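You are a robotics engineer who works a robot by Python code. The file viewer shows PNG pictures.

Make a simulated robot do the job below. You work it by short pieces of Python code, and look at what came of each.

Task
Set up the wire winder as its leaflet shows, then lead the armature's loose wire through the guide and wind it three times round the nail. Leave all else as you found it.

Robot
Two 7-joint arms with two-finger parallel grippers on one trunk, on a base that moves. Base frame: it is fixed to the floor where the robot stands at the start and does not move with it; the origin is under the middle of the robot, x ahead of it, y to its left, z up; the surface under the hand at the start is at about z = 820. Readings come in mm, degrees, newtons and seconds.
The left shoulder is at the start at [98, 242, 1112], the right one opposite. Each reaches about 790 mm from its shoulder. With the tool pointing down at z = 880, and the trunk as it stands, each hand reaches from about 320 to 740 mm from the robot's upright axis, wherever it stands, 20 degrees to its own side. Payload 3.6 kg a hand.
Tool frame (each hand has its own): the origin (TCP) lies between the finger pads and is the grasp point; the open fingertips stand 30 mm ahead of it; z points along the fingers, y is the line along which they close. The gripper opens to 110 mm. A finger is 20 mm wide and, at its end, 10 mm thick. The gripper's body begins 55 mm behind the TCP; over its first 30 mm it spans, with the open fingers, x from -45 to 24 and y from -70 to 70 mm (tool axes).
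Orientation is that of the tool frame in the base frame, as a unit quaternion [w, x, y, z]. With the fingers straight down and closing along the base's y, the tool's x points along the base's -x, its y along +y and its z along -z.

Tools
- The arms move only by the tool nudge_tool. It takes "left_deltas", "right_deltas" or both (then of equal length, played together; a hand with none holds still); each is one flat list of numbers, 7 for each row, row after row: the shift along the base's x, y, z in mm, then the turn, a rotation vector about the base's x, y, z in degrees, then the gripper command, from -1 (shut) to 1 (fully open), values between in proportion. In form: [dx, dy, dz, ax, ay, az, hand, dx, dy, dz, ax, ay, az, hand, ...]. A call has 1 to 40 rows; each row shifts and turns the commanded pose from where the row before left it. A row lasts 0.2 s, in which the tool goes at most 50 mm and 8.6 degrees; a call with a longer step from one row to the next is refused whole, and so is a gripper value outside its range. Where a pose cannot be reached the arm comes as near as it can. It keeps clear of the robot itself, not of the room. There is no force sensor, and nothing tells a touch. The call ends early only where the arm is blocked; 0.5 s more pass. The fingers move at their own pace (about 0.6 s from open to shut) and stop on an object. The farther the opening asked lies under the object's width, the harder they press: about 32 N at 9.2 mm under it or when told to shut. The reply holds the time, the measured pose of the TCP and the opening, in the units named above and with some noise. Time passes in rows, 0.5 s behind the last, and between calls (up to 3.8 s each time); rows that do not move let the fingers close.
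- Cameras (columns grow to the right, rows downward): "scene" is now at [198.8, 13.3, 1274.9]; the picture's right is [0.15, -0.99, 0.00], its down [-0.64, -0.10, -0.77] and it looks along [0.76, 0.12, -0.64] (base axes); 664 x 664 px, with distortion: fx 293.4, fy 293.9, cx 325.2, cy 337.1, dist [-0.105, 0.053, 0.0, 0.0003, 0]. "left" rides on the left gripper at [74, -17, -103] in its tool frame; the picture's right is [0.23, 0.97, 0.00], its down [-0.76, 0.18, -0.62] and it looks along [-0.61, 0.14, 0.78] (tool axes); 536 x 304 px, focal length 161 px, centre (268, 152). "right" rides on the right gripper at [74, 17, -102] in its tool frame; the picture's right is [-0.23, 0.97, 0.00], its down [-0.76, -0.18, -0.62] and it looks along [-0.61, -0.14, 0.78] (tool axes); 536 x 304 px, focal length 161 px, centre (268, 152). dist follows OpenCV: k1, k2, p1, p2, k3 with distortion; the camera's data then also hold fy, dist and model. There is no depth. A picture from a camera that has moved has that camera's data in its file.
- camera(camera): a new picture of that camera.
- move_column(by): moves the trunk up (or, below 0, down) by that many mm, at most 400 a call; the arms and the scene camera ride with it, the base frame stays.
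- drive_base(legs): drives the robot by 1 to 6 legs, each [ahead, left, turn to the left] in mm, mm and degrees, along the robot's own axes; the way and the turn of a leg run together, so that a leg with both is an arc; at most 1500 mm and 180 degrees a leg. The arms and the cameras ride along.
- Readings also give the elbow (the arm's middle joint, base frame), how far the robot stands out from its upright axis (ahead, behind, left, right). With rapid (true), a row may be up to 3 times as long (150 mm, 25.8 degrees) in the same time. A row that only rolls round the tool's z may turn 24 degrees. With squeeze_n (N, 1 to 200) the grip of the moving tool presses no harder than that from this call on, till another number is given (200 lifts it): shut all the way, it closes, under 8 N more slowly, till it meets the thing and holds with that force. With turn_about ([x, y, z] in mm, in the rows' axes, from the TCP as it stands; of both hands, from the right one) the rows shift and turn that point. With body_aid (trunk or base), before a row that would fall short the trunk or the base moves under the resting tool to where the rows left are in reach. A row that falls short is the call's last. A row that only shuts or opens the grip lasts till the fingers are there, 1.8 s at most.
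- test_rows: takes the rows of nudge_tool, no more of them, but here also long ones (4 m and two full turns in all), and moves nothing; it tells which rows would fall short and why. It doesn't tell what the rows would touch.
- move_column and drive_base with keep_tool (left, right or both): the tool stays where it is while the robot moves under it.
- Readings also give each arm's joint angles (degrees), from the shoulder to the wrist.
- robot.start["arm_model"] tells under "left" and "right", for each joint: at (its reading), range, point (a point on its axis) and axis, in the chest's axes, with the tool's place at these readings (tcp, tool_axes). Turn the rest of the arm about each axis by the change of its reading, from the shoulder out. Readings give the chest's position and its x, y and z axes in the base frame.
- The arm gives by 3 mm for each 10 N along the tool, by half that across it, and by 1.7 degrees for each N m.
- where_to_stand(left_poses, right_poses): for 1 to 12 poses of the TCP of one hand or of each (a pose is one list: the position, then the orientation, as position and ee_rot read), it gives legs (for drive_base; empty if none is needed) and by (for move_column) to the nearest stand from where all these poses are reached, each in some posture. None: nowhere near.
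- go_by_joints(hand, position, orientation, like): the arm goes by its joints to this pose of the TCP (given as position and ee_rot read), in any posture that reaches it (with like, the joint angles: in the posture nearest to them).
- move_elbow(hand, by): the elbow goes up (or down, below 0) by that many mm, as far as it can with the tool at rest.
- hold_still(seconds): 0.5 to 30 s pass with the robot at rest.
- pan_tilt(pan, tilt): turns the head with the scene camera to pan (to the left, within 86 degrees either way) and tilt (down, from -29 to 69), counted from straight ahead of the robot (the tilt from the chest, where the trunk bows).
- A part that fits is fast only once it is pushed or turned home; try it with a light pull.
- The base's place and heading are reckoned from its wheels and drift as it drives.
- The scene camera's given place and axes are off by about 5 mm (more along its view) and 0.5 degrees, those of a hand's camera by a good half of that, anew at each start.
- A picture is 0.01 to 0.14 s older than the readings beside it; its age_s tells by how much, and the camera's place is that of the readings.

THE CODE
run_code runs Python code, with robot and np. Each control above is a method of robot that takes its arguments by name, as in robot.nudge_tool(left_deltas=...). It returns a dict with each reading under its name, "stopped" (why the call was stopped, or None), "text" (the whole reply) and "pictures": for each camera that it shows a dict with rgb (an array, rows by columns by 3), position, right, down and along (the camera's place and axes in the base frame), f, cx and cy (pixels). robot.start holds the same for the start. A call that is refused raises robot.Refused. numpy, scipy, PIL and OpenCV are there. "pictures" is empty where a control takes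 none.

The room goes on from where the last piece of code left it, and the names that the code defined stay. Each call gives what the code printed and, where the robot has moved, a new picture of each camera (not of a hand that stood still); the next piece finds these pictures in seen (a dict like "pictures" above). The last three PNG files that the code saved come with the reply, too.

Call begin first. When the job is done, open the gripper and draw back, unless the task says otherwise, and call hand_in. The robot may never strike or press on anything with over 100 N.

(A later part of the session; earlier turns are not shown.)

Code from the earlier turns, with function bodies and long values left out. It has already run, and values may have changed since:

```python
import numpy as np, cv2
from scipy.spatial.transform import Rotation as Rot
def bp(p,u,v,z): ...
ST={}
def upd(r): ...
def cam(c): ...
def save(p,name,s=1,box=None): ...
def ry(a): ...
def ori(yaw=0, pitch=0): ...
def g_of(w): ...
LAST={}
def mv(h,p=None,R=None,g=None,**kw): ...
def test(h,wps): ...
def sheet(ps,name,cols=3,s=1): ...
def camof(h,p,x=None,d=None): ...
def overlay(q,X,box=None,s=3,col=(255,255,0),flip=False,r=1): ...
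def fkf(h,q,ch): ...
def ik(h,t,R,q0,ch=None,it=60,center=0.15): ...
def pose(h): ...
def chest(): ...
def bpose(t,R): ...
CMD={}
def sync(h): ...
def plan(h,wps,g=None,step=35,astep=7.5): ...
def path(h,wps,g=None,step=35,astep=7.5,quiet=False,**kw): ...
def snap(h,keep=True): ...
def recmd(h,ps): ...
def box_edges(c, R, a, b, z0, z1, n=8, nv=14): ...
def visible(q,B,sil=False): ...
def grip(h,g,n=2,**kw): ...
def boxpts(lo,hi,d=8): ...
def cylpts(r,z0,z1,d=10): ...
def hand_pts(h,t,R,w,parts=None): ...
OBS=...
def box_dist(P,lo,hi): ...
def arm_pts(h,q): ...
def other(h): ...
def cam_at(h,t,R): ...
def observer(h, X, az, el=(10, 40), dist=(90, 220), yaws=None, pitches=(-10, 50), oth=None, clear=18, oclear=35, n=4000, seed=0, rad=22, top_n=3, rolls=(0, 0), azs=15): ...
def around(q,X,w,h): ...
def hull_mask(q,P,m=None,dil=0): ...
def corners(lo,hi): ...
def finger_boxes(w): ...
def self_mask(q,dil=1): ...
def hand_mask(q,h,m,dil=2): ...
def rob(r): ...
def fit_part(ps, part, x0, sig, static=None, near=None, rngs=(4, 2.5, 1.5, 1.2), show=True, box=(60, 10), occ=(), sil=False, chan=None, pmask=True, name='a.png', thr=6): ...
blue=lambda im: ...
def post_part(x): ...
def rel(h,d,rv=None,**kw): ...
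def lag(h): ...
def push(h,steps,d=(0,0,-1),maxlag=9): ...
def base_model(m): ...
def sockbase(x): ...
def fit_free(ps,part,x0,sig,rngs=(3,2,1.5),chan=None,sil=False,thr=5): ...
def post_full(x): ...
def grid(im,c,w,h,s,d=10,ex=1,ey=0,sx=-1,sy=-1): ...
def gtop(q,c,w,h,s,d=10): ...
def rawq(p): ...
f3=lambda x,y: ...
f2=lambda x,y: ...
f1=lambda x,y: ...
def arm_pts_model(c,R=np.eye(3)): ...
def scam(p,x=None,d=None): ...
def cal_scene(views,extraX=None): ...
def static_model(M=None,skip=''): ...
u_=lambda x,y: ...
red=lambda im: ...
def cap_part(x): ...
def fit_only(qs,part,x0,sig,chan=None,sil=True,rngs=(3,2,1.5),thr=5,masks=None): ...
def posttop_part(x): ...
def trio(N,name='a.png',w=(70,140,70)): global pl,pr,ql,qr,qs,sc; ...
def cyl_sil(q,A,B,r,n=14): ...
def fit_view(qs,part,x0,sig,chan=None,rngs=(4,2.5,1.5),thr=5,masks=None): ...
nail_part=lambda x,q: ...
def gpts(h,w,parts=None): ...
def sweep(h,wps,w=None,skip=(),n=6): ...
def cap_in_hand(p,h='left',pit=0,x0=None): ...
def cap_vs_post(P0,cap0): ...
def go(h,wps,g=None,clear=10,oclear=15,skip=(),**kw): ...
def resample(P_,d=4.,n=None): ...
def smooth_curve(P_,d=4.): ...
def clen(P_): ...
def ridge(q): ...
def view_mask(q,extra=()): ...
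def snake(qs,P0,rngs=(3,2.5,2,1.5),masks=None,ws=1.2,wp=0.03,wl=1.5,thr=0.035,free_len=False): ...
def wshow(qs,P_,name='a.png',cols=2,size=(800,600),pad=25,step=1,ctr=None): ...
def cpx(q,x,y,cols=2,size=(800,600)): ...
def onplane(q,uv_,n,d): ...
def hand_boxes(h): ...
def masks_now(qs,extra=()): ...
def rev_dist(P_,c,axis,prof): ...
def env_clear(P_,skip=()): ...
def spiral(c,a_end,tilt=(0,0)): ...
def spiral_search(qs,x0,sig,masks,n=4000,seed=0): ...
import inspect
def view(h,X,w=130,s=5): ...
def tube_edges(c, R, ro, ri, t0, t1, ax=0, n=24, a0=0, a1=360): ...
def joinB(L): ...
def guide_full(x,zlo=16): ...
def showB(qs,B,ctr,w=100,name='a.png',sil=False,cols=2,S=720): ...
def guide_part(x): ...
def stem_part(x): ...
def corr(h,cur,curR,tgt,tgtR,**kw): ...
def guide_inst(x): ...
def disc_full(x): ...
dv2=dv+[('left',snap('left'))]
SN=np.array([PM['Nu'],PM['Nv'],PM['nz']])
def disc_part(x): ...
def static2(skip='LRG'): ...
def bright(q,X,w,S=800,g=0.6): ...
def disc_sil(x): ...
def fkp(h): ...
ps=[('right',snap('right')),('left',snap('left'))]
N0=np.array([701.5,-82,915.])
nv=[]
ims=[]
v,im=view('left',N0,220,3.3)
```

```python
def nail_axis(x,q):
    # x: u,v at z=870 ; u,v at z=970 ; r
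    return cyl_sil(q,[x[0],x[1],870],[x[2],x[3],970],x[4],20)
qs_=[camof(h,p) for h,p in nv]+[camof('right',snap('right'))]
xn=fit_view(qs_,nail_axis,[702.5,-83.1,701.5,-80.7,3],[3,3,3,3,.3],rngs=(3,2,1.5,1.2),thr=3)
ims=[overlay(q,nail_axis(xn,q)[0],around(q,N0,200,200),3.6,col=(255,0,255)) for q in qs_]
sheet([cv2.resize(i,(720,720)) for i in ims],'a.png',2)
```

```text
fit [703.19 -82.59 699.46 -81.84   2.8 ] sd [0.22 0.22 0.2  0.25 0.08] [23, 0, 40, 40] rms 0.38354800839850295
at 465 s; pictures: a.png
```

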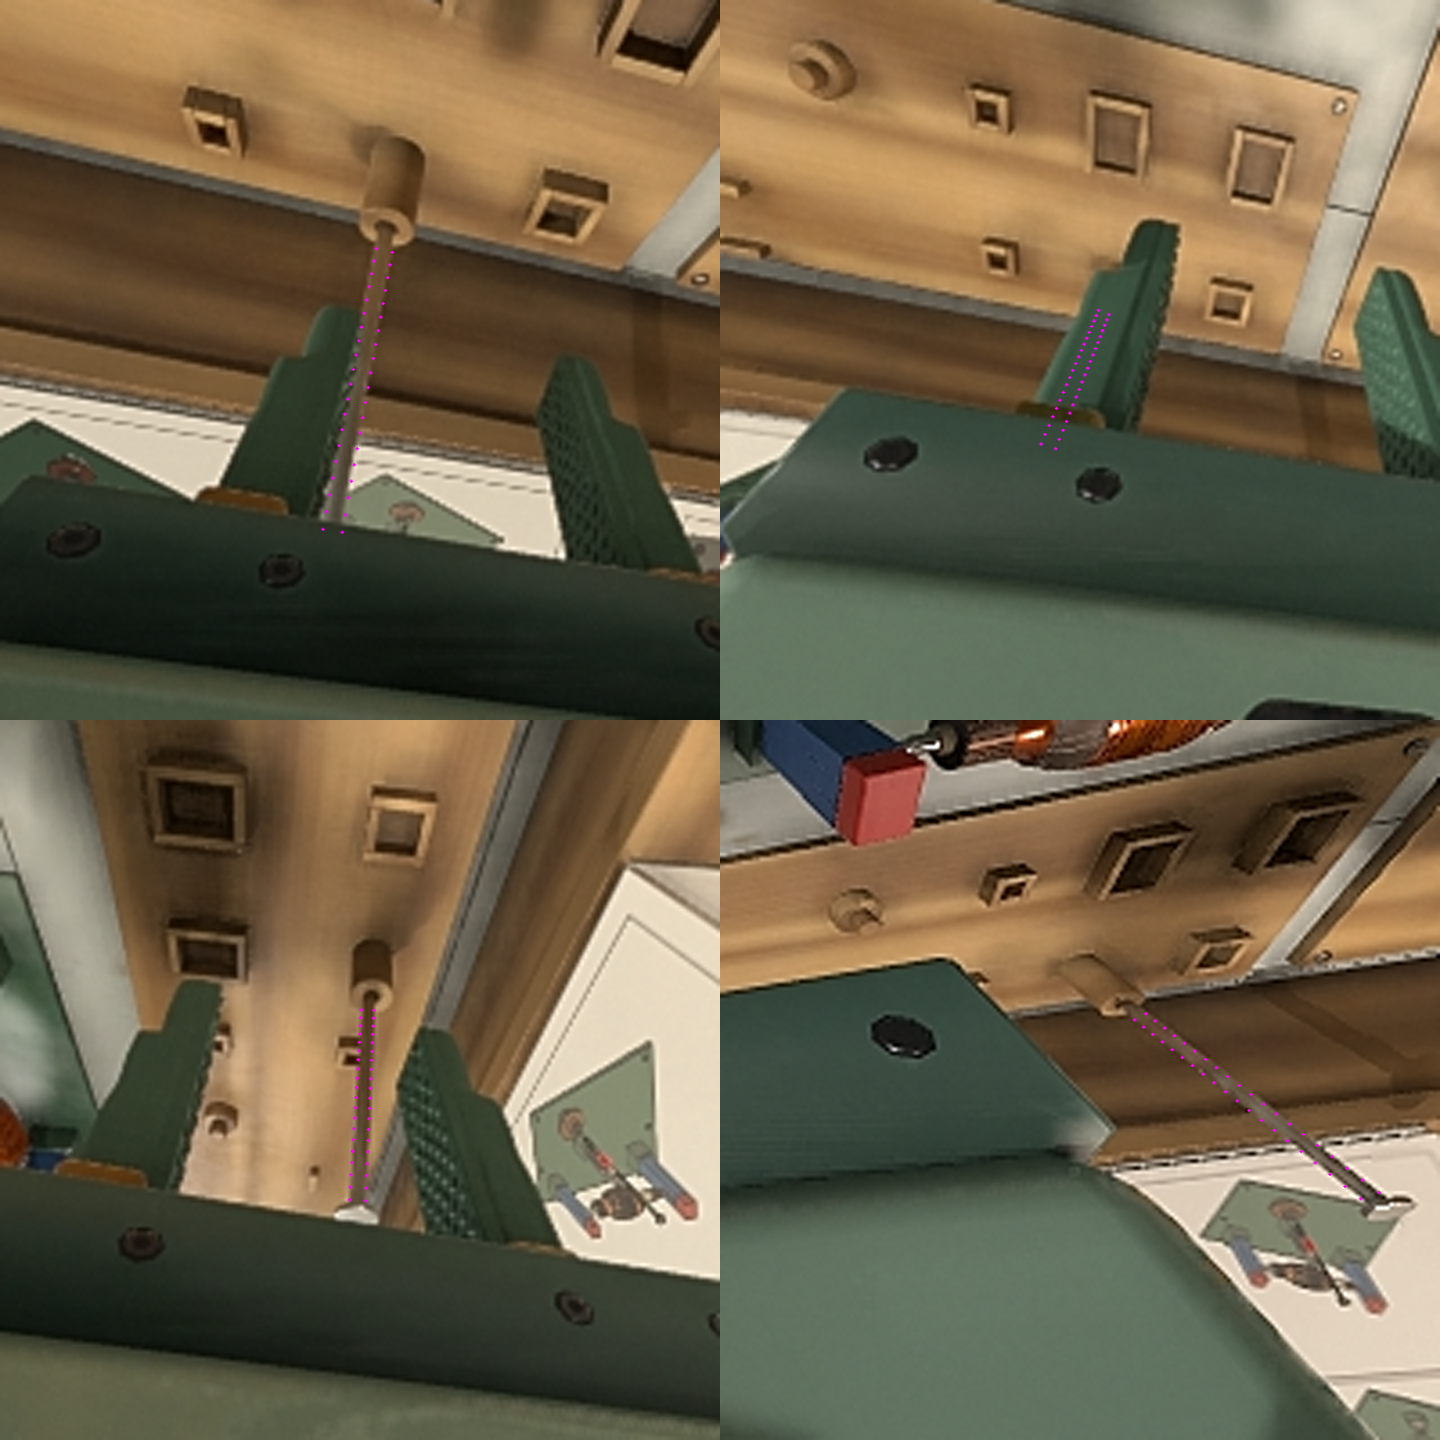

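```python
Rn=ry(-2.1)@ori(268,35)
C=np.array([701.0,-82.1,929]);Tn=C-10*Rn[:,2];print(Tn)
for yw in (268,255,245):
    Rb=ori(yw,35);Tb=np.array([SN[0],SN[1],927])-10*Rb[:,2]
    q0=np.array(ST['left_joint angles'],float);q,err,mar,el=ik('left',Tb,Rb,q0);print(yw,q.round(0),round(err,1),round(mar))
    test('left',[(Tn,Rn),(Tn+[0,0,50],Rn),(Tb+[200,100,130],Rb),(Tb+[0,0,120],Rb),(Tb,Rb)])
go('left',[(Tn+[0,45,35],ry(-2.1)@ori(268,25)),(Tn+[0,30,2],Rn)],g=g_of(30),clear=6)
go('left',[(Tn,Rn)],clear=4,skip=('tnail',),step=12)
v,im=view('left',C,160,5);sheet([im],'a.png',1);print(lag('left'))
```

```text
[700.9  -76.37 937.19]
268 [  82.    7.  -56.  137. -146.  121.  162.] 0.0 7
every row is in reach
255 [  86.   11.  -58.  132. -131.  111.  153.] 0.0 12
every row is in reach
245 [  91.   13.  -62.  128. -119.  102.  145.] 0.0 16
every row is in reach
sweep [(16, 'kit2b', 342), (6, 'ledge', 343)]
STOPPED stopped in row 4 (left hand): the arm was blocked; the commanded pose is now the measured one
left at [700.  -33.3 964.2] w=29.4 err [-0.9 13.1 25. ] rot [ 7.   0.  -0.1] j [106.3, 32.7, -66.7, 75.6, -113.4, 111.1, 96.9]
resynced
sweep [(8, 'tnailh', 319)]
left at [702.4 -76.1 935.7] w=29.4 err [ 1.5  0.2 -1.5] rot [-0.  -0.   0.2] j [99.0, 29.5, -61.9, 76.9, -111.7, 102.5, 102.3]
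[ 0.68 -0.04 -0.89]
at 468 s; pictures: scene, left, a.png
```

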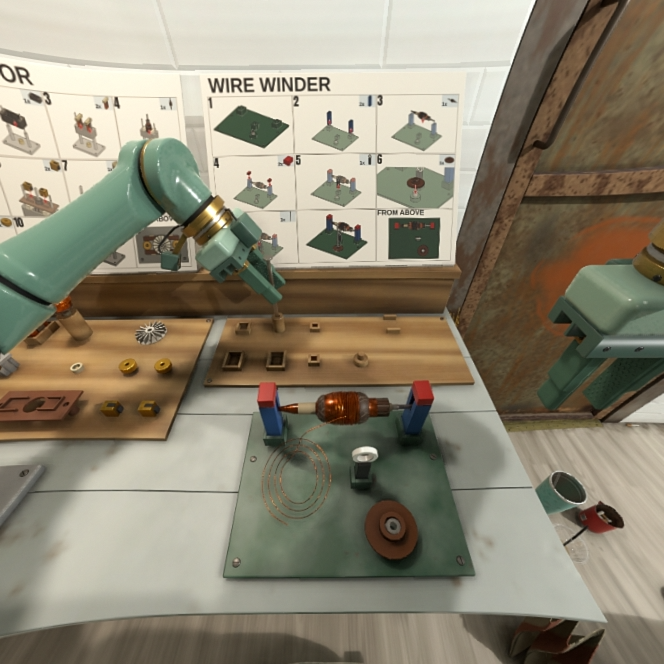

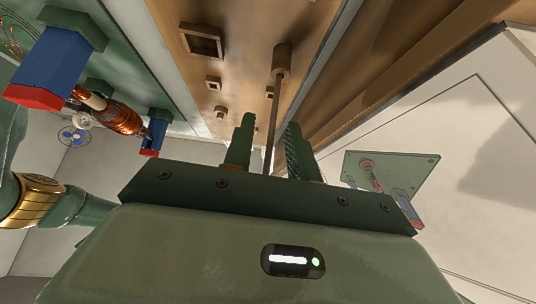

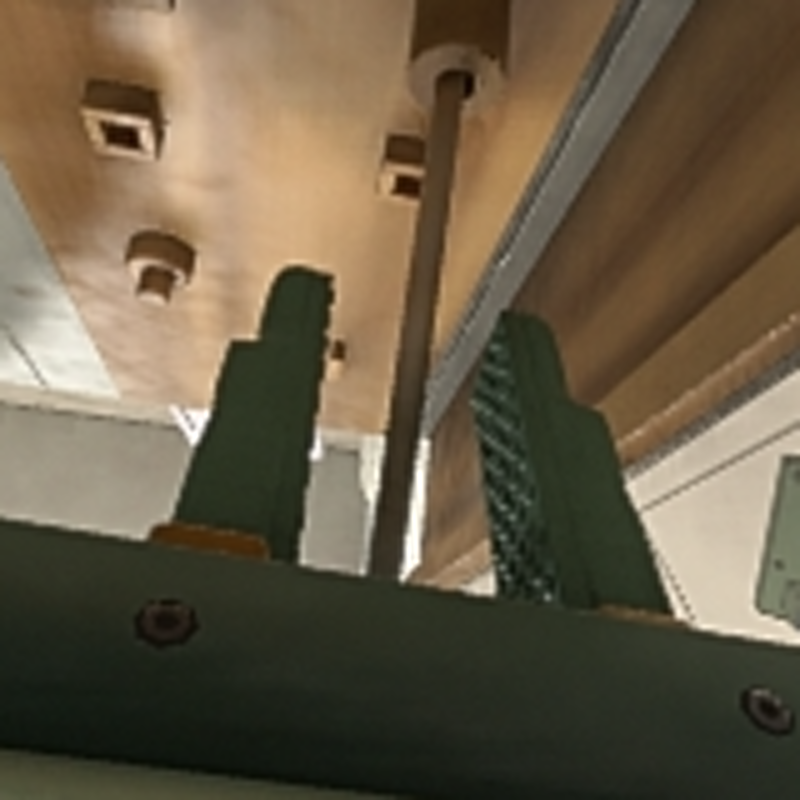

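```python
print({k:v for k,v in ST.items() if 'elbow' in k})
for q in ([106.3,32.7,-66.7,75.6,-113.4,111.1,96.9],ST['left_joint angles']):
    p,Q,P,A=fkf('left',np.array(q),chest());print(P.round(0))
r=robot.pan_tilt(pan=45,tilt=43);upd(r)
p=cam('scene');save(p,'s.png',s=2)
print(LAST['r']['text'])
```

```text
{'left_elbow': [371.3, 360.2, 997.4], 'right_elbow': [587.6, -480.1, 1102.4]}
[[ 197.    1. 1030.]
 [ 197.   69. 1030.]
 [ 276.  119. 1027.]
 [ 476.  213. 1032.]
 [ 560.  177. 1061.]
 [ 697.   55. 1132.]
 [ 697.   29. 1083.]]
[[ 197.    1. 1030.]
 [ 197.   69. 1030.]
 [ 278.  115. 1017.]
 [ 481.  198.  997.]
 [ 565.  158. 1023.]
 [ 698.   32. 1093.]
 [ 699.    1. 1047.]]
clock: 468.0
left_position: [680.0, 188.8, 935.7]
left_ee_rot: [0.256, 0.552, 0.778, -0.158]
left_grip_width: 29.4
left_joint angles: [99.0, 29.5, -61.9, 76.9, -111.7, 102.5, 102.3]
left_elbow: [371.3, 360.2, 997.4]
right_position: [574.4, -200.6, 984.5]
right_ee_rot: [-0.002, -0.188, 0.982, 0.0]
right_grip_width: 35.9
right_joint angles: [130.2, 58.3, -82.2, 130.9, -108.7, 127.1, -149.4]
right_elbow: [587.6, -480.1, 1102.4]
left joints allow a turn about the tool's z of: [270.0, -70.0]
trunk travel left (down, up): [-149.0, 614.0]
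robot x, y, heading: [121.6, -132.2, 21.2]
stands out: [693.0, 317.0, 451.0, 556.0]
chest position: [227.6, -95.3, 1035.7]
chest axes: [[0.8844, 0.3449, -0.3144], [-0.3633, 0.9317, 0.0], [0.2929, 0.1142, 0.9493]]
head pan, tilt: [-0.1, 43.0]
at 470 s; pictures: scene, s.png
```

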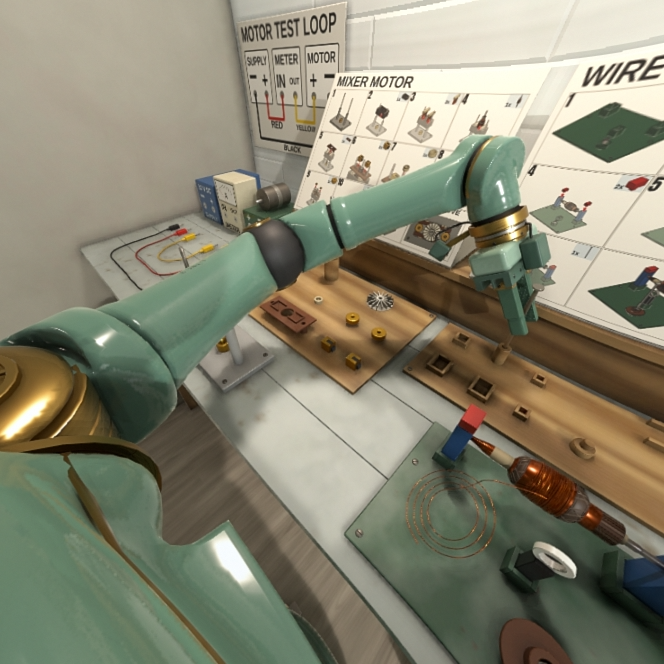

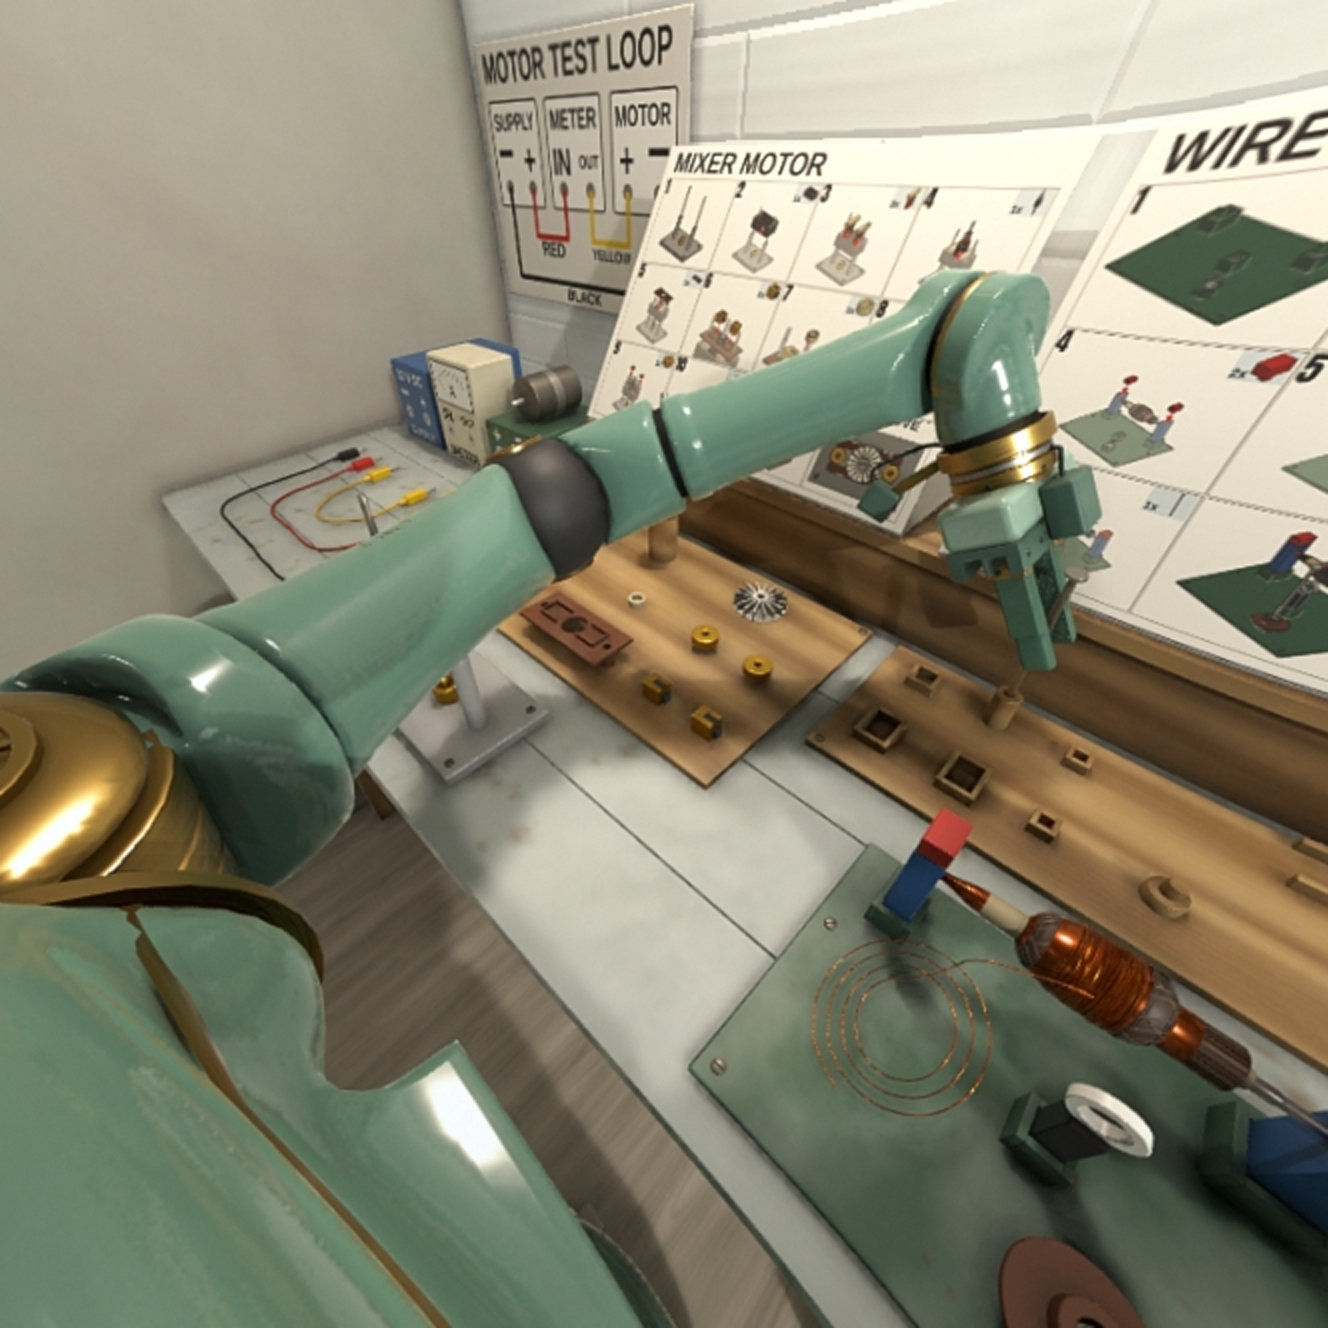

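```python
qs45=scam(p)
print(bp(qs45,477/2,722/2,830))
qL=camof(*dv2[3])
save(dv2[3][1],'l.png',s=6,box=(350,0,536,150))
save(p,'s.png',s=6,box=(150,220,330,400))
print(qL['position'])
```

```text
Traceback (most recent call last):
  File "code145", line 1, in <module>
    qs45=scam(p)
  File "code67", line 8, in scam
    q=corr(p,HE['scene'] if x is None else x)
TypeError: corr() missing 3 required positional arguments: 'curR', 'tgt', and 'tgtR'
at 470 s; pictures: none, as the robot has not moved
```

```python
import linecache,re,types
corr_move=corr
defs={}
for k in sorted([k for k in linecache.cache if re.match(r'code\d+$',k)],key=lambda s:int(s[4:])):
    L=linecache.cache[k][2]
    for i,l in enumerate(L):
        m=re.match(r'def (\w+)\(',l)
        if m: defs.setdefault(m.group(1),[]).append((k,i))
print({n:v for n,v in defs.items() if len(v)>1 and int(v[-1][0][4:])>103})
k,i=defs['corr'][-2];L=linecache.cache[k][2];src=''.join(inspect.getblock(L[i:]));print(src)
exec(src,globals())
used=set()
for n,f in list(globals().items()):
    if isinstance(f,types.FunctionType) and f.__code__.co_filename.startswith('code') and int(f.__code__.co_filename[4:])<=103:
        def names(c):
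            s=set(c.co_names)
            for x in c.co_consts:
                if isinstance(x,types.CodeType): s|=names(x)
            return s
        for g_ in names(f.__code__):
            if g_ in globals() and not isinstance(globals()[g_],(types.FunctionType,types.ModuleType)): used.add(g_)
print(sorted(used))
```

```text
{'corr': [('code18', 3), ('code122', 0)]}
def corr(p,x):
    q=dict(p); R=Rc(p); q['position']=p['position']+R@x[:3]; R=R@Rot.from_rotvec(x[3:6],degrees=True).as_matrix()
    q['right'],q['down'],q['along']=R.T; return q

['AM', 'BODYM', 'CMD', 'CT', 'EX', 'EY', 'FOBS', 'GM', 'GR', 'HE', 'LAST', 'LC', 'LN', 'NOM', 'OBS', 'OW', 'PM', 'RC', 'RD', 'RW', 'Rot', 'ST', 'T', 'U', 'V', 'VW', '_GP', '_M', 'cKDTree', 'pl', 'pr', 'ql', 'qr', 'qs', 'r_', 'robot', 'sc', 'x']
at 470 s; pictures: none, as the robot has not moved
```

```python
qs45=scam(p)
print(bp(qs45,477/2,722/2,830))
qL=camof(*dv2[3])
save(dv2[3][1],'l.png',s=6,box=(350,0,536,150))
save(p,'s.png',s=6,box=(150,220,330,400))
print(qL['position'])
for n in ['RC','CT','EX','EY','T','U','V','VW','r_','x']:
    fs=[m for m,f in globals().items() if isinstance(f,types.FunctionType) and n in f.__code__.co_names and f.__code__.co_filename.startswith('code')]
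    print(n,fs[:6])
```

```text
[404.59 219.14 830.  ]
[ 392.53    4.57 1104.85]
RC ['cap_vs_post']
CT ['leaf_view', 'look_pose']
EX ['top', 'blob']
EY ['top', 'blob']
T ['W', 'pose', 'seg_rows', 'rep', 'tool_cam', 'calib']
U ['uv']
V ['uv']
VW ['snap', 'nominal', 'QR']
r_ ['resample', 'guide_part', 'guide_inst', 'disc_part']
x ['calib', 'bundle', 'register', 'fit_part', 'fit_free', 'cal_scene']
at 470 s; pictures: l.png, s.png
```

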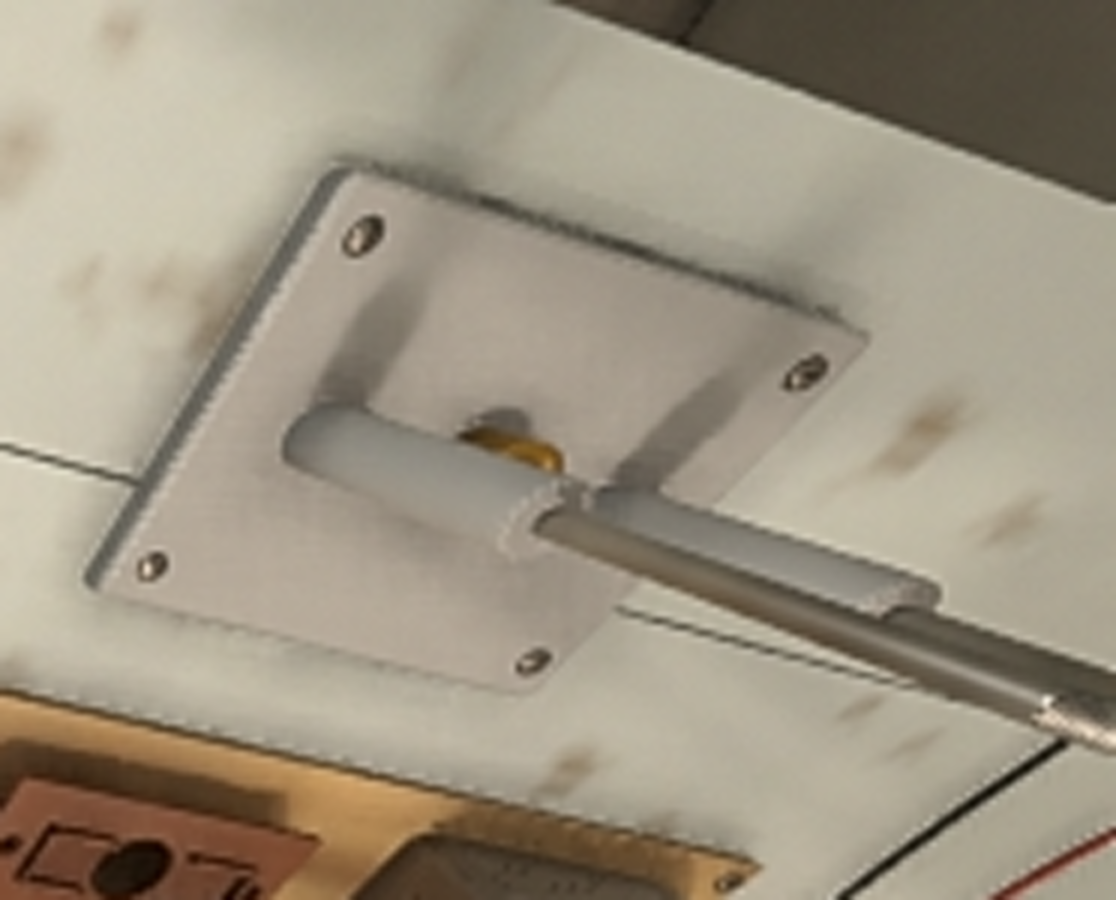

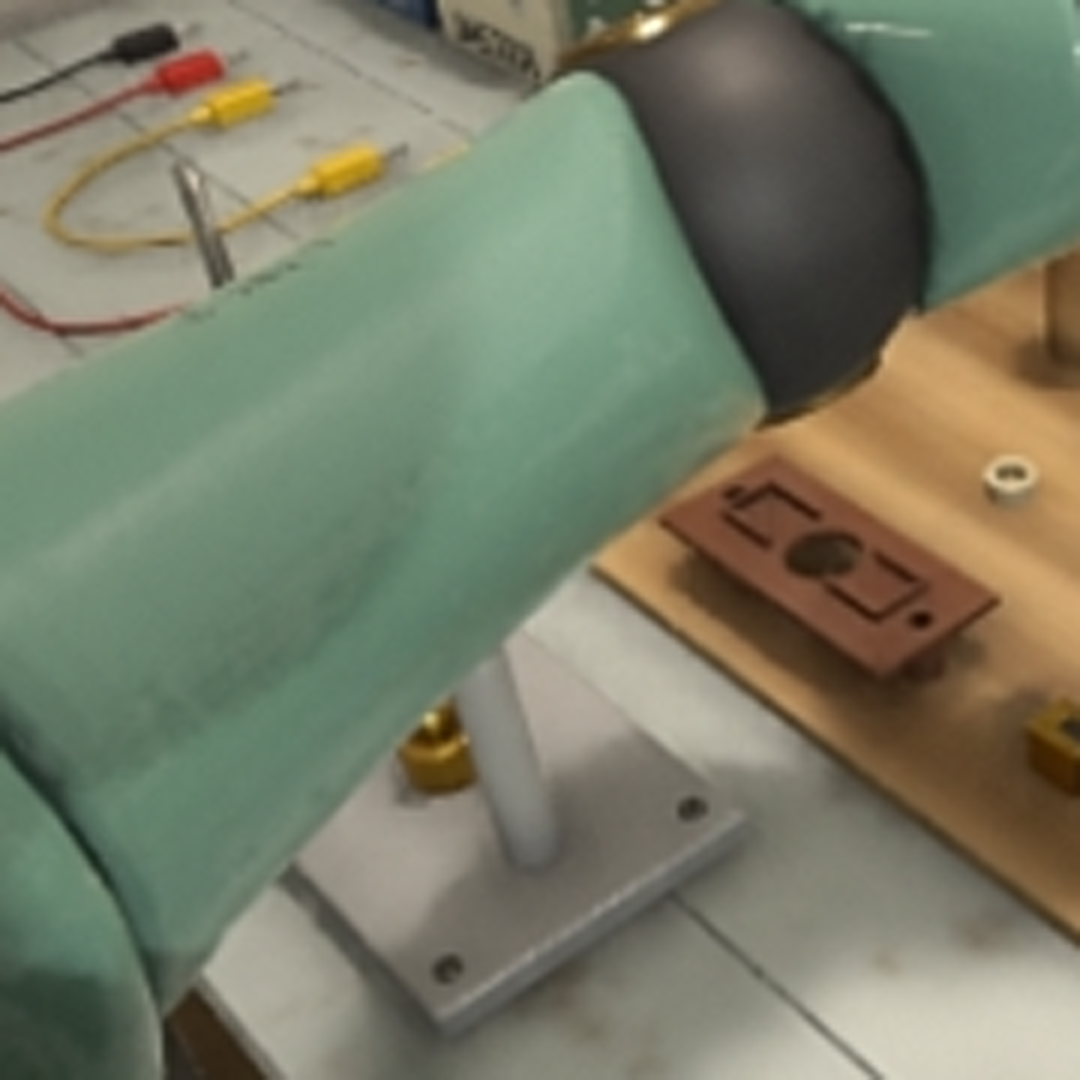

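```python
b1=bp(qL,350+330/6,440/6,830);b2=bp(qL,350+635/6,505/6,830);print(b1,b2)
print(onplane(qs45,(150+188/6,220+170/6),np.array([0,1.,0]),b2[1]) if True else 0)
def arm_clear(h='left',q=None):
    p,Q,P,A=fkf(h,np.array(ST[h+'_joint angles'] if q is None else q,float),chest())
    X=np.vstack([np.linspace(P[1],P[3],14),np.linspace(P[3],P[5],14)]);best=1e9
    for c in RODS:
        Y=np.column_stack([np.full(len(X),c[0]),np.full(len(X),c[1]),np.minimum(X[:,2],c[2])]);best=min(best,np.linalg.norm(X-Y,axis=1).min())
    return round(best-50),P[3].round(0)
RODS=[(405,219,1000),(406,300,1000)]
print(arm_clear())
r=robot.move_column(by=40,keep_tool='left');upd(r);print(r['stopped'],pose('left')[0],arm_clear(),ST['left_joint angles'])
```

```text
[403.45 226.53 830.  ] [398.4  318.95 830.  ]
[405.48 318.95 993.16]
(2, array([481., 198., 997.]))
None [701.54 -77.19 934.8 ] (9, array([ 467.,  189., 1020.])) [93.0, 27.6, -63.1, 71.9, -111.9, 98.9, 98.9]
at 471 s; pictures: scene, right
```

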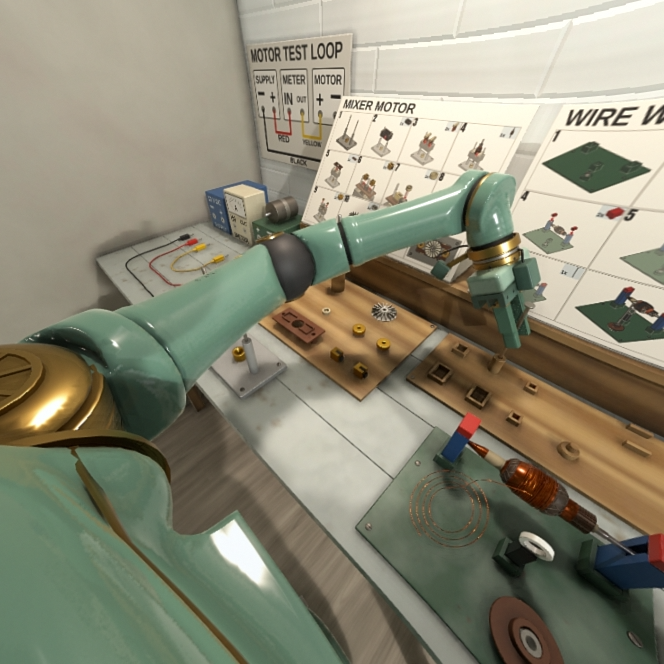

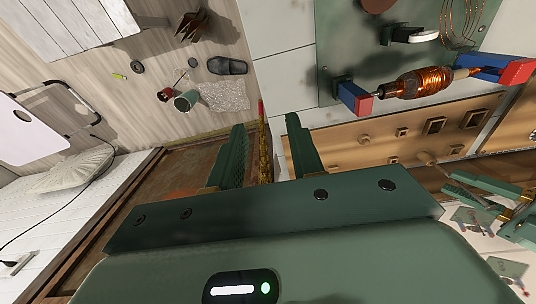

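```python
RODS=[(404,224,995),(402,315,995)]
r=robot.move_column(by=70,keep_tool='left');upd(r);print(r['stopped'],pose('left')[0],arm_clear(),ST['left_joint angles'])
r=robot.move_elbow(hand='left',by=50);upd(r);print(r['stopped'],pose('left')[0],arm_clear(),ST['left_joint angles'])
print(chest(),pose('right')[0])
p=cam('scene');save(p,'s.png',s=2)
```

```text
None [701.26 -77.08 934.4 ] (50, array([ 442.,  165., 1066.])) [84.0, 22.8, -65.5, 59.5, -110.7, 92.5, 91.0]
None [701.65 -76.91 935.  ] (86, array([ 448.,  174., 1114.])) [95.5, 25.1, -89.9, 59.6, -84.9, 78.4, 92.9]
(array([ 132.15, -170.55, 1144.5 ]), array([[ 0.98,  0.01,  0.19],
       [-0.01,  1.  , -0.  ],
       [-0.19,  0.  ,  0.98]])) [ 459.13 -400.14 1095.1 ]
at 474 s; pictures: scene, right, s.png
```

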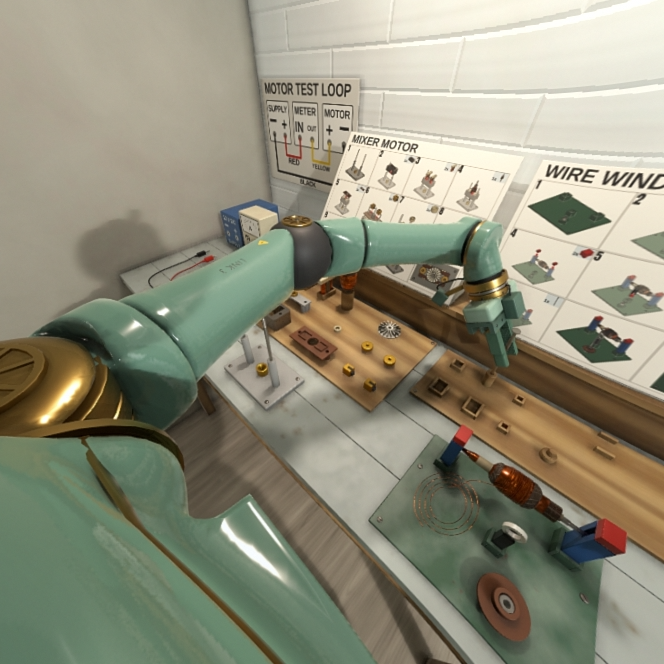

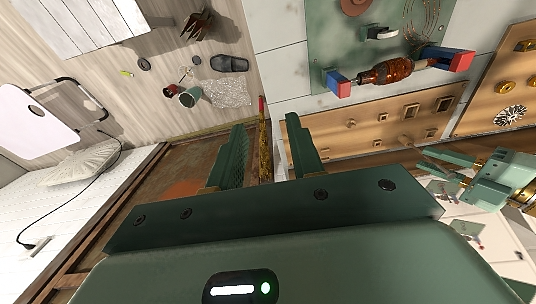

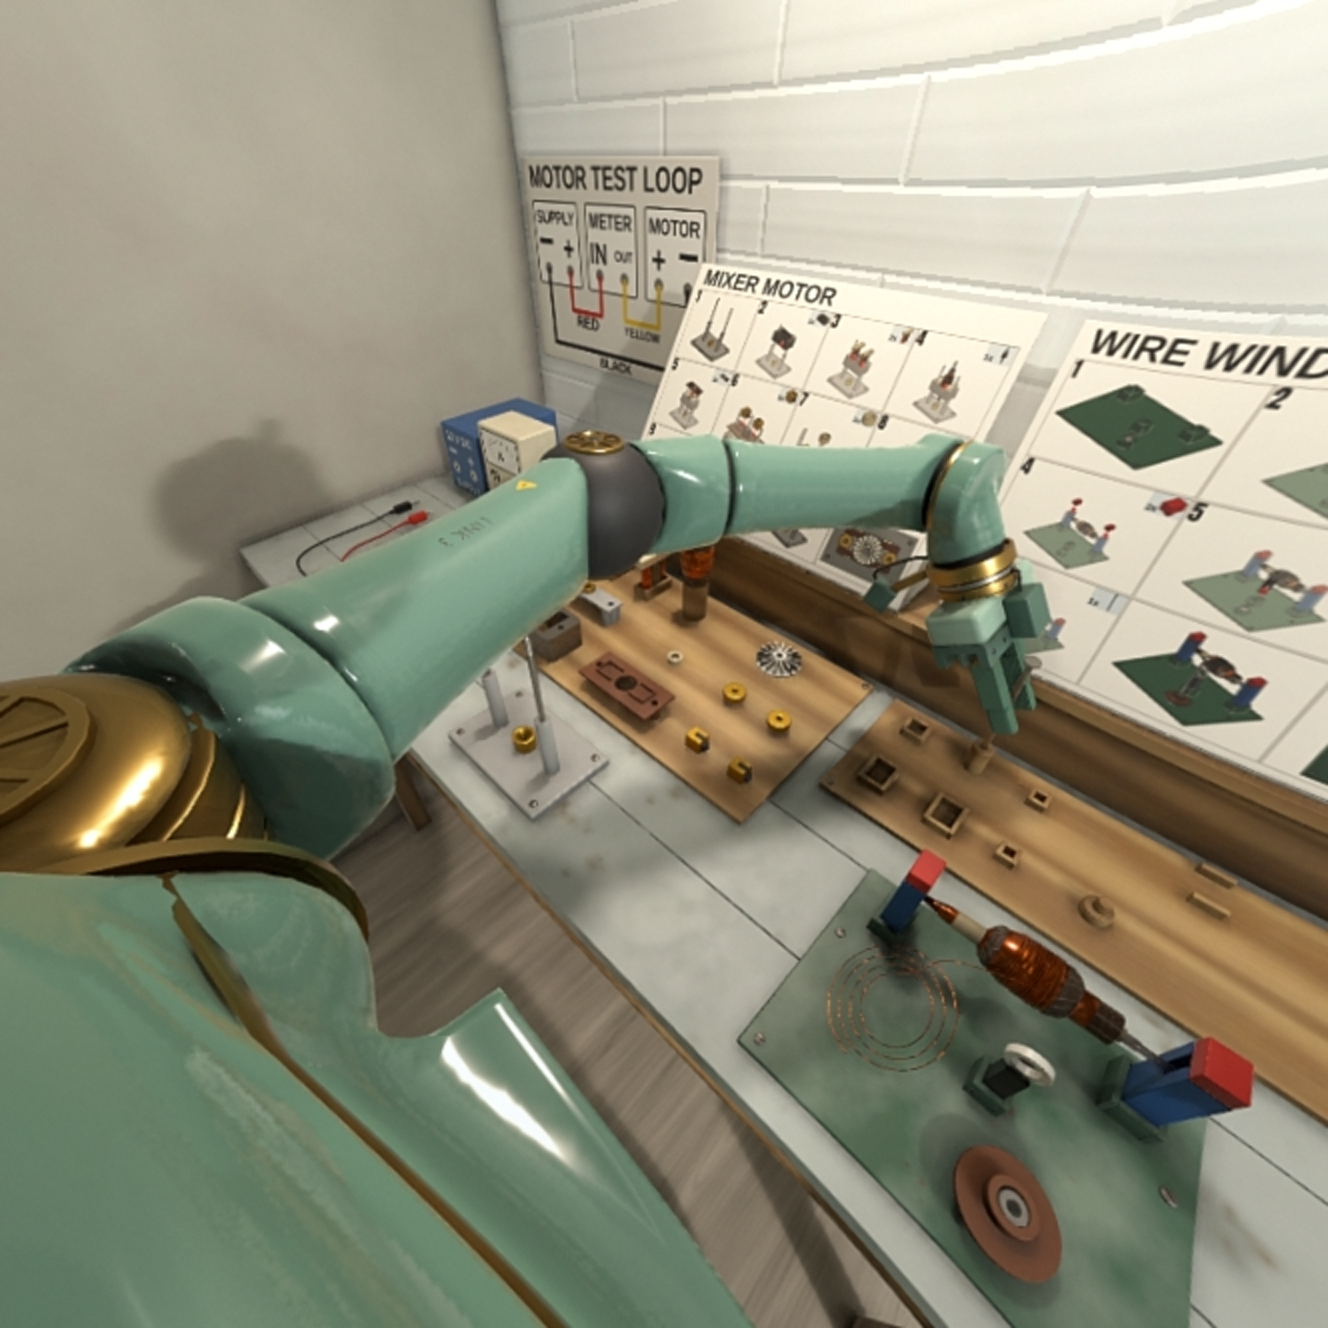

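```python
upd(robot.pan_tilt(pan=0,tilt=52))
sync('left');sync('right');print(CMD['left'][0],CMD['right'][0])
q=camof('left',snap('left'))
x_=fit_view([q],nail_axis,xn,[2,.01,2,.01,.1],rngs=(3,2,1.5),thr=3)
un=np.interp(929,[870,970],[x_[0],x_[2]]);t=pose('left')[0];print('nail u',un,'tcp',t)
mv('left',[un+0.0,Tn[1],Tn[2]],Rn,step=3)
grip('left',g_of(9),1);grip('left',-1,1)
ax=np.array([-0.037,0.007,1]);T1=CMD['left'][0]
mv('left',T1+ax*15,step=5);mv('left',T1+ax*60,step=12)
print(arm_clear())
v,im=view('left',C+[0,0,20],200,4);sheet([im],'a.png',1)
```

```text
[701.52 -76.97 935.  ] [ 459.2  -399.95 1095.2 ]
fit [703.08 -82.59 699.68 -81.84   2.82] sd [0.16 0.01 0.17 0.01 0.06] [36] rms 0.19200399180443375
nail u 701.0757564364388 tcp [701.52 -76.97 935.  ]
left at [700.7 -75.8 937.3] w=29.4 err [-0.4  0.6  0.1] rot [-0.1  0.1  0.2] j [95.7, 25.3, -89.8, 60.0, -85.1, 78.7, 93.1]
left width 9.3
left width 4.6
left at [700.2 -75.9 953.5] w=4.6 err [-0.3  0.4  1.3] rot [ 0.1 -0.6 -0.4] j [97.1, 25.8, -89.7, 61.1, -85.2, 79.6, 93.3]
left at [698.8 -75.1 997.2] w=4.6 err [-0.1  0.8  0. ] rot [-0.1 -0.3 -0.3] j [101.7, 26.4, -89.4, 62.3, -85.1, 83.8, 94.4]
(110, array([ 446.,  181., 1146.]))
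at 479 s; pictures: scene, left, a.png
```

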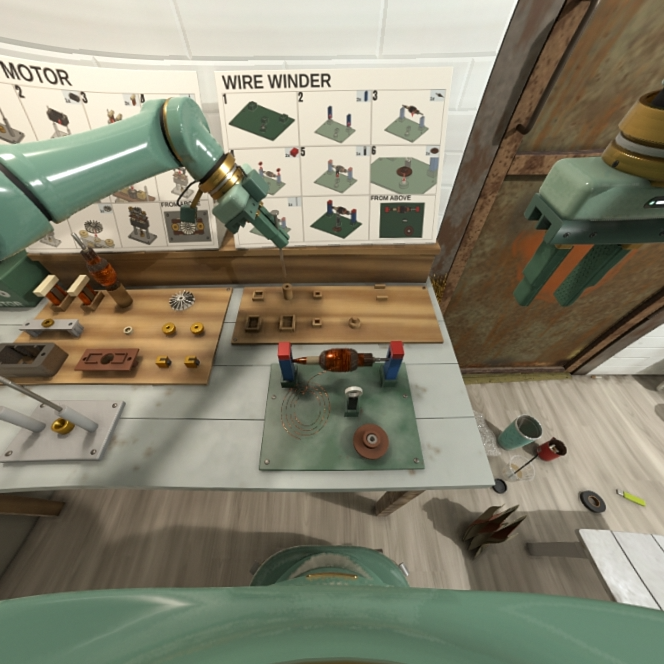

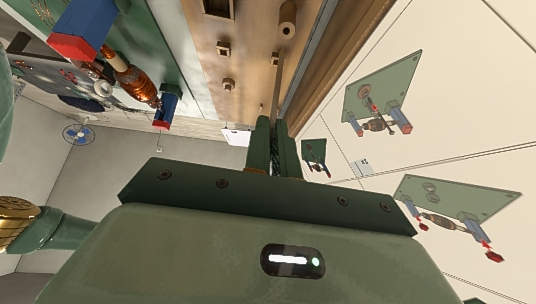

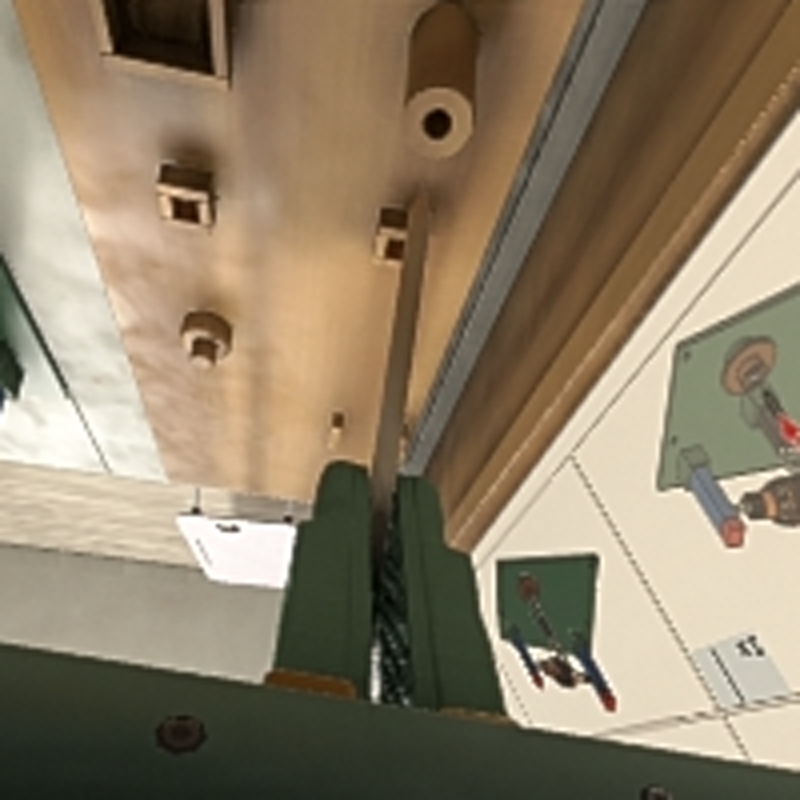

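```python
for k in ('tnail','tnailh'): OBS.pop(k,None)
aT=Rn.T@(ax/np.linalg.norm(ax));tipT=Rn.T@(np.array([704.7,-82.9,828])-T1);print(aT,tipT)
def align(a,b):
    v=np.cross(a,b);return Rot.from_rotvec(v/np.linalg.norm(v)*np.arctan2(np.linalg.norm(v),a@b)).as_matrix()
Rb=ori(258,35);Rb=align(Rb@aT,np.array([0,0,1.]))@Rb
Tb=SN-Rb@tipT;print(Tb)
test('left',[(CMD['left'][0]+[-30,0,70],Rn),(Tb+[0,0,110],Rb),(Tb+[0,0,-27],Rb)])
o=observer('right',SN+[0,0,15],45,el=(20,50),dist=(100,220),yaws=(-60,25),pitches=(-25,30),oth=[(Tb+[0,0,10],Rb),(Tb+[0,0,-27],Rb)],azs=35,n=8000,rad=26,oclear=25,top_n=4)
```

```text
[-0.57 -0.   -0.82] [57.31 -0.15 93.25]
[ 386.22 -229.06  961.29]
every row is in reach
2.07 [ 421. -383.  882.] [8. 1. 0.] [489.  69.] env 25 table oth 57 [ 105.   55. -111.  136. -129.   91. -133.]
2.05 [ 420. -362.  888.] [ 0. -0.  0.] [449.  45.] env 31 table oth 37 [ 104.   51. -108.  135. -127.   93. -123.]
1.9 [ 437. -360.  895.] [13.  8.  0.] [451.  56.] env 37 table oth 40 [ 108.   51. -112.  137. -132.   88. -131.]
1.83 [ 402. -374.  896.] [-7. -8.  0.] [445.  49.] env 38 table oth 47 [ 102.   54. -104.  134. -120.   97. -123.]
at 479 s; pictures: scene
```

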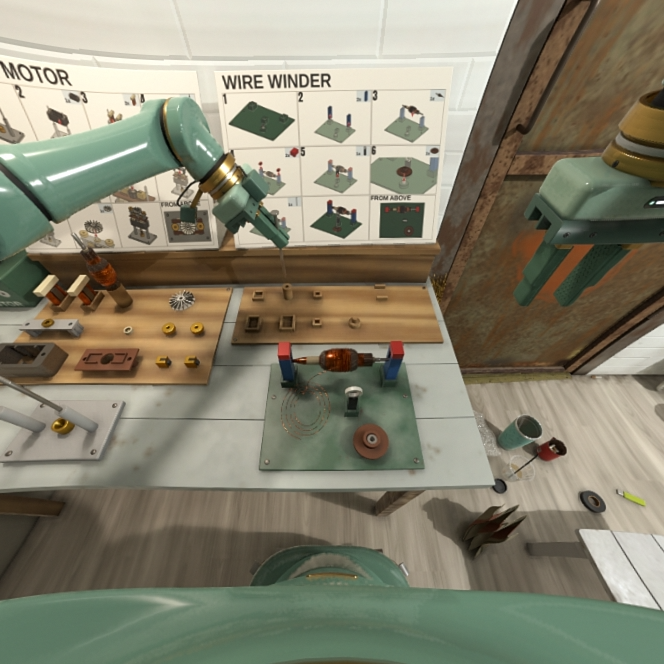

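```python
go('left',[(CMD['left'][0]+[-30,0,70],Rn)],step=25);print(arm_clear())
go('left',[([530,-150,1070],Rb)],step=25);print(arm_clear())
assert arm_clear()[0]>40
go('left',[(Tb+[0,0,108],Rb)],step=25);print(arm_clear())
assert arm_clear()[0]>40
go('left',[(Tb+[0,0,40],Rb)],step=20);print(arm_clear())
assert arm_clear()[0]>25
go('left',[(Tb+[0,0,12],Rb)],step=15);print(arm_clear())
go('right',[([430,-385,980],ori(0,0)),([421,-372,888],ori(3,0))],g=g_of(10))
ps=[('left',snap('left')),('right',snap('right'))]
sheet([bright(camof(*ps[0]),SN+[0,0,20],110,g=.8),bright(camof(*ps[1]),SN+[0,0,20],150,g=.8)],'b.png',2)
```

```text
sweep [(48, 'kit2b', 302)]
left at [ 669.2  -76.  1067. ] w=4.7 err [ 0.3 -0.1 -0.2] rot [-0.1  0.1 -0.2] j [108.8, 30.4, -88.1, 71.1, -85.1, 88.3, 101.0]
(136, array([ 435.,  201., 1181.]))
sweep [(96, 'kit2b', 192)]
left at [ 528.9 -147.8 1071.3] w=4.7 err [-1.1  2.2  1.3] rot [-0.1 -0.2  0.1] j [108.9, 33.4, -85.5, 102.2, -85.4, 80.3, 122.7]
(138, array([ 426.,  217., 1186.]))
sweep [(129, 'postL', 105)]
left at [ 386.3 -230.3 1070.2] w=4.7 err [ 0.1 -1.3  0.9] rot [-0.1 -0.2  0.1] j [110.9, 22.9, -82.7, 124.8, -96.1, 69.4, 162.7]
(160, array([ 446.,  164., 1200.]))
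sweep [(77, 'guide', 108)]
left at [ 385.4 -228.9  999.4] w=4.7 err [-0.9  0.2 -1.9] rot [-0.2 -0.   0.1] j [105.1, 23.1, -91.2, 127.1, -105.2, 62.4, 166.2]
(133, array([ 451.,  163., 1165.]))
sweep [(56, 'guide', 132)]
left at [ 386.5 -230.3  972. ] w=4.7 err [ 0.3 -1.2 -1.3] rot [-0.3 -0.1  0.1] j [102.0, 22.8, -94.0, 126.9, -109.6, 60.5, 167.1]
(119, array([ 452.,  161., 1148.]))
sweep [(90, 'postR', 84), (31, 'table', 55)]
right at [ 421.  -371.8  885. ] w=9.6 err [ 0.   0.2 -3. ] rot [-0.  -0.2  0.1] j [95.8, 54.0, -100.0, 135.5, -132.7, 99.0, -131.3]
at 488 s; pictures: scene, right, left, b.png
```

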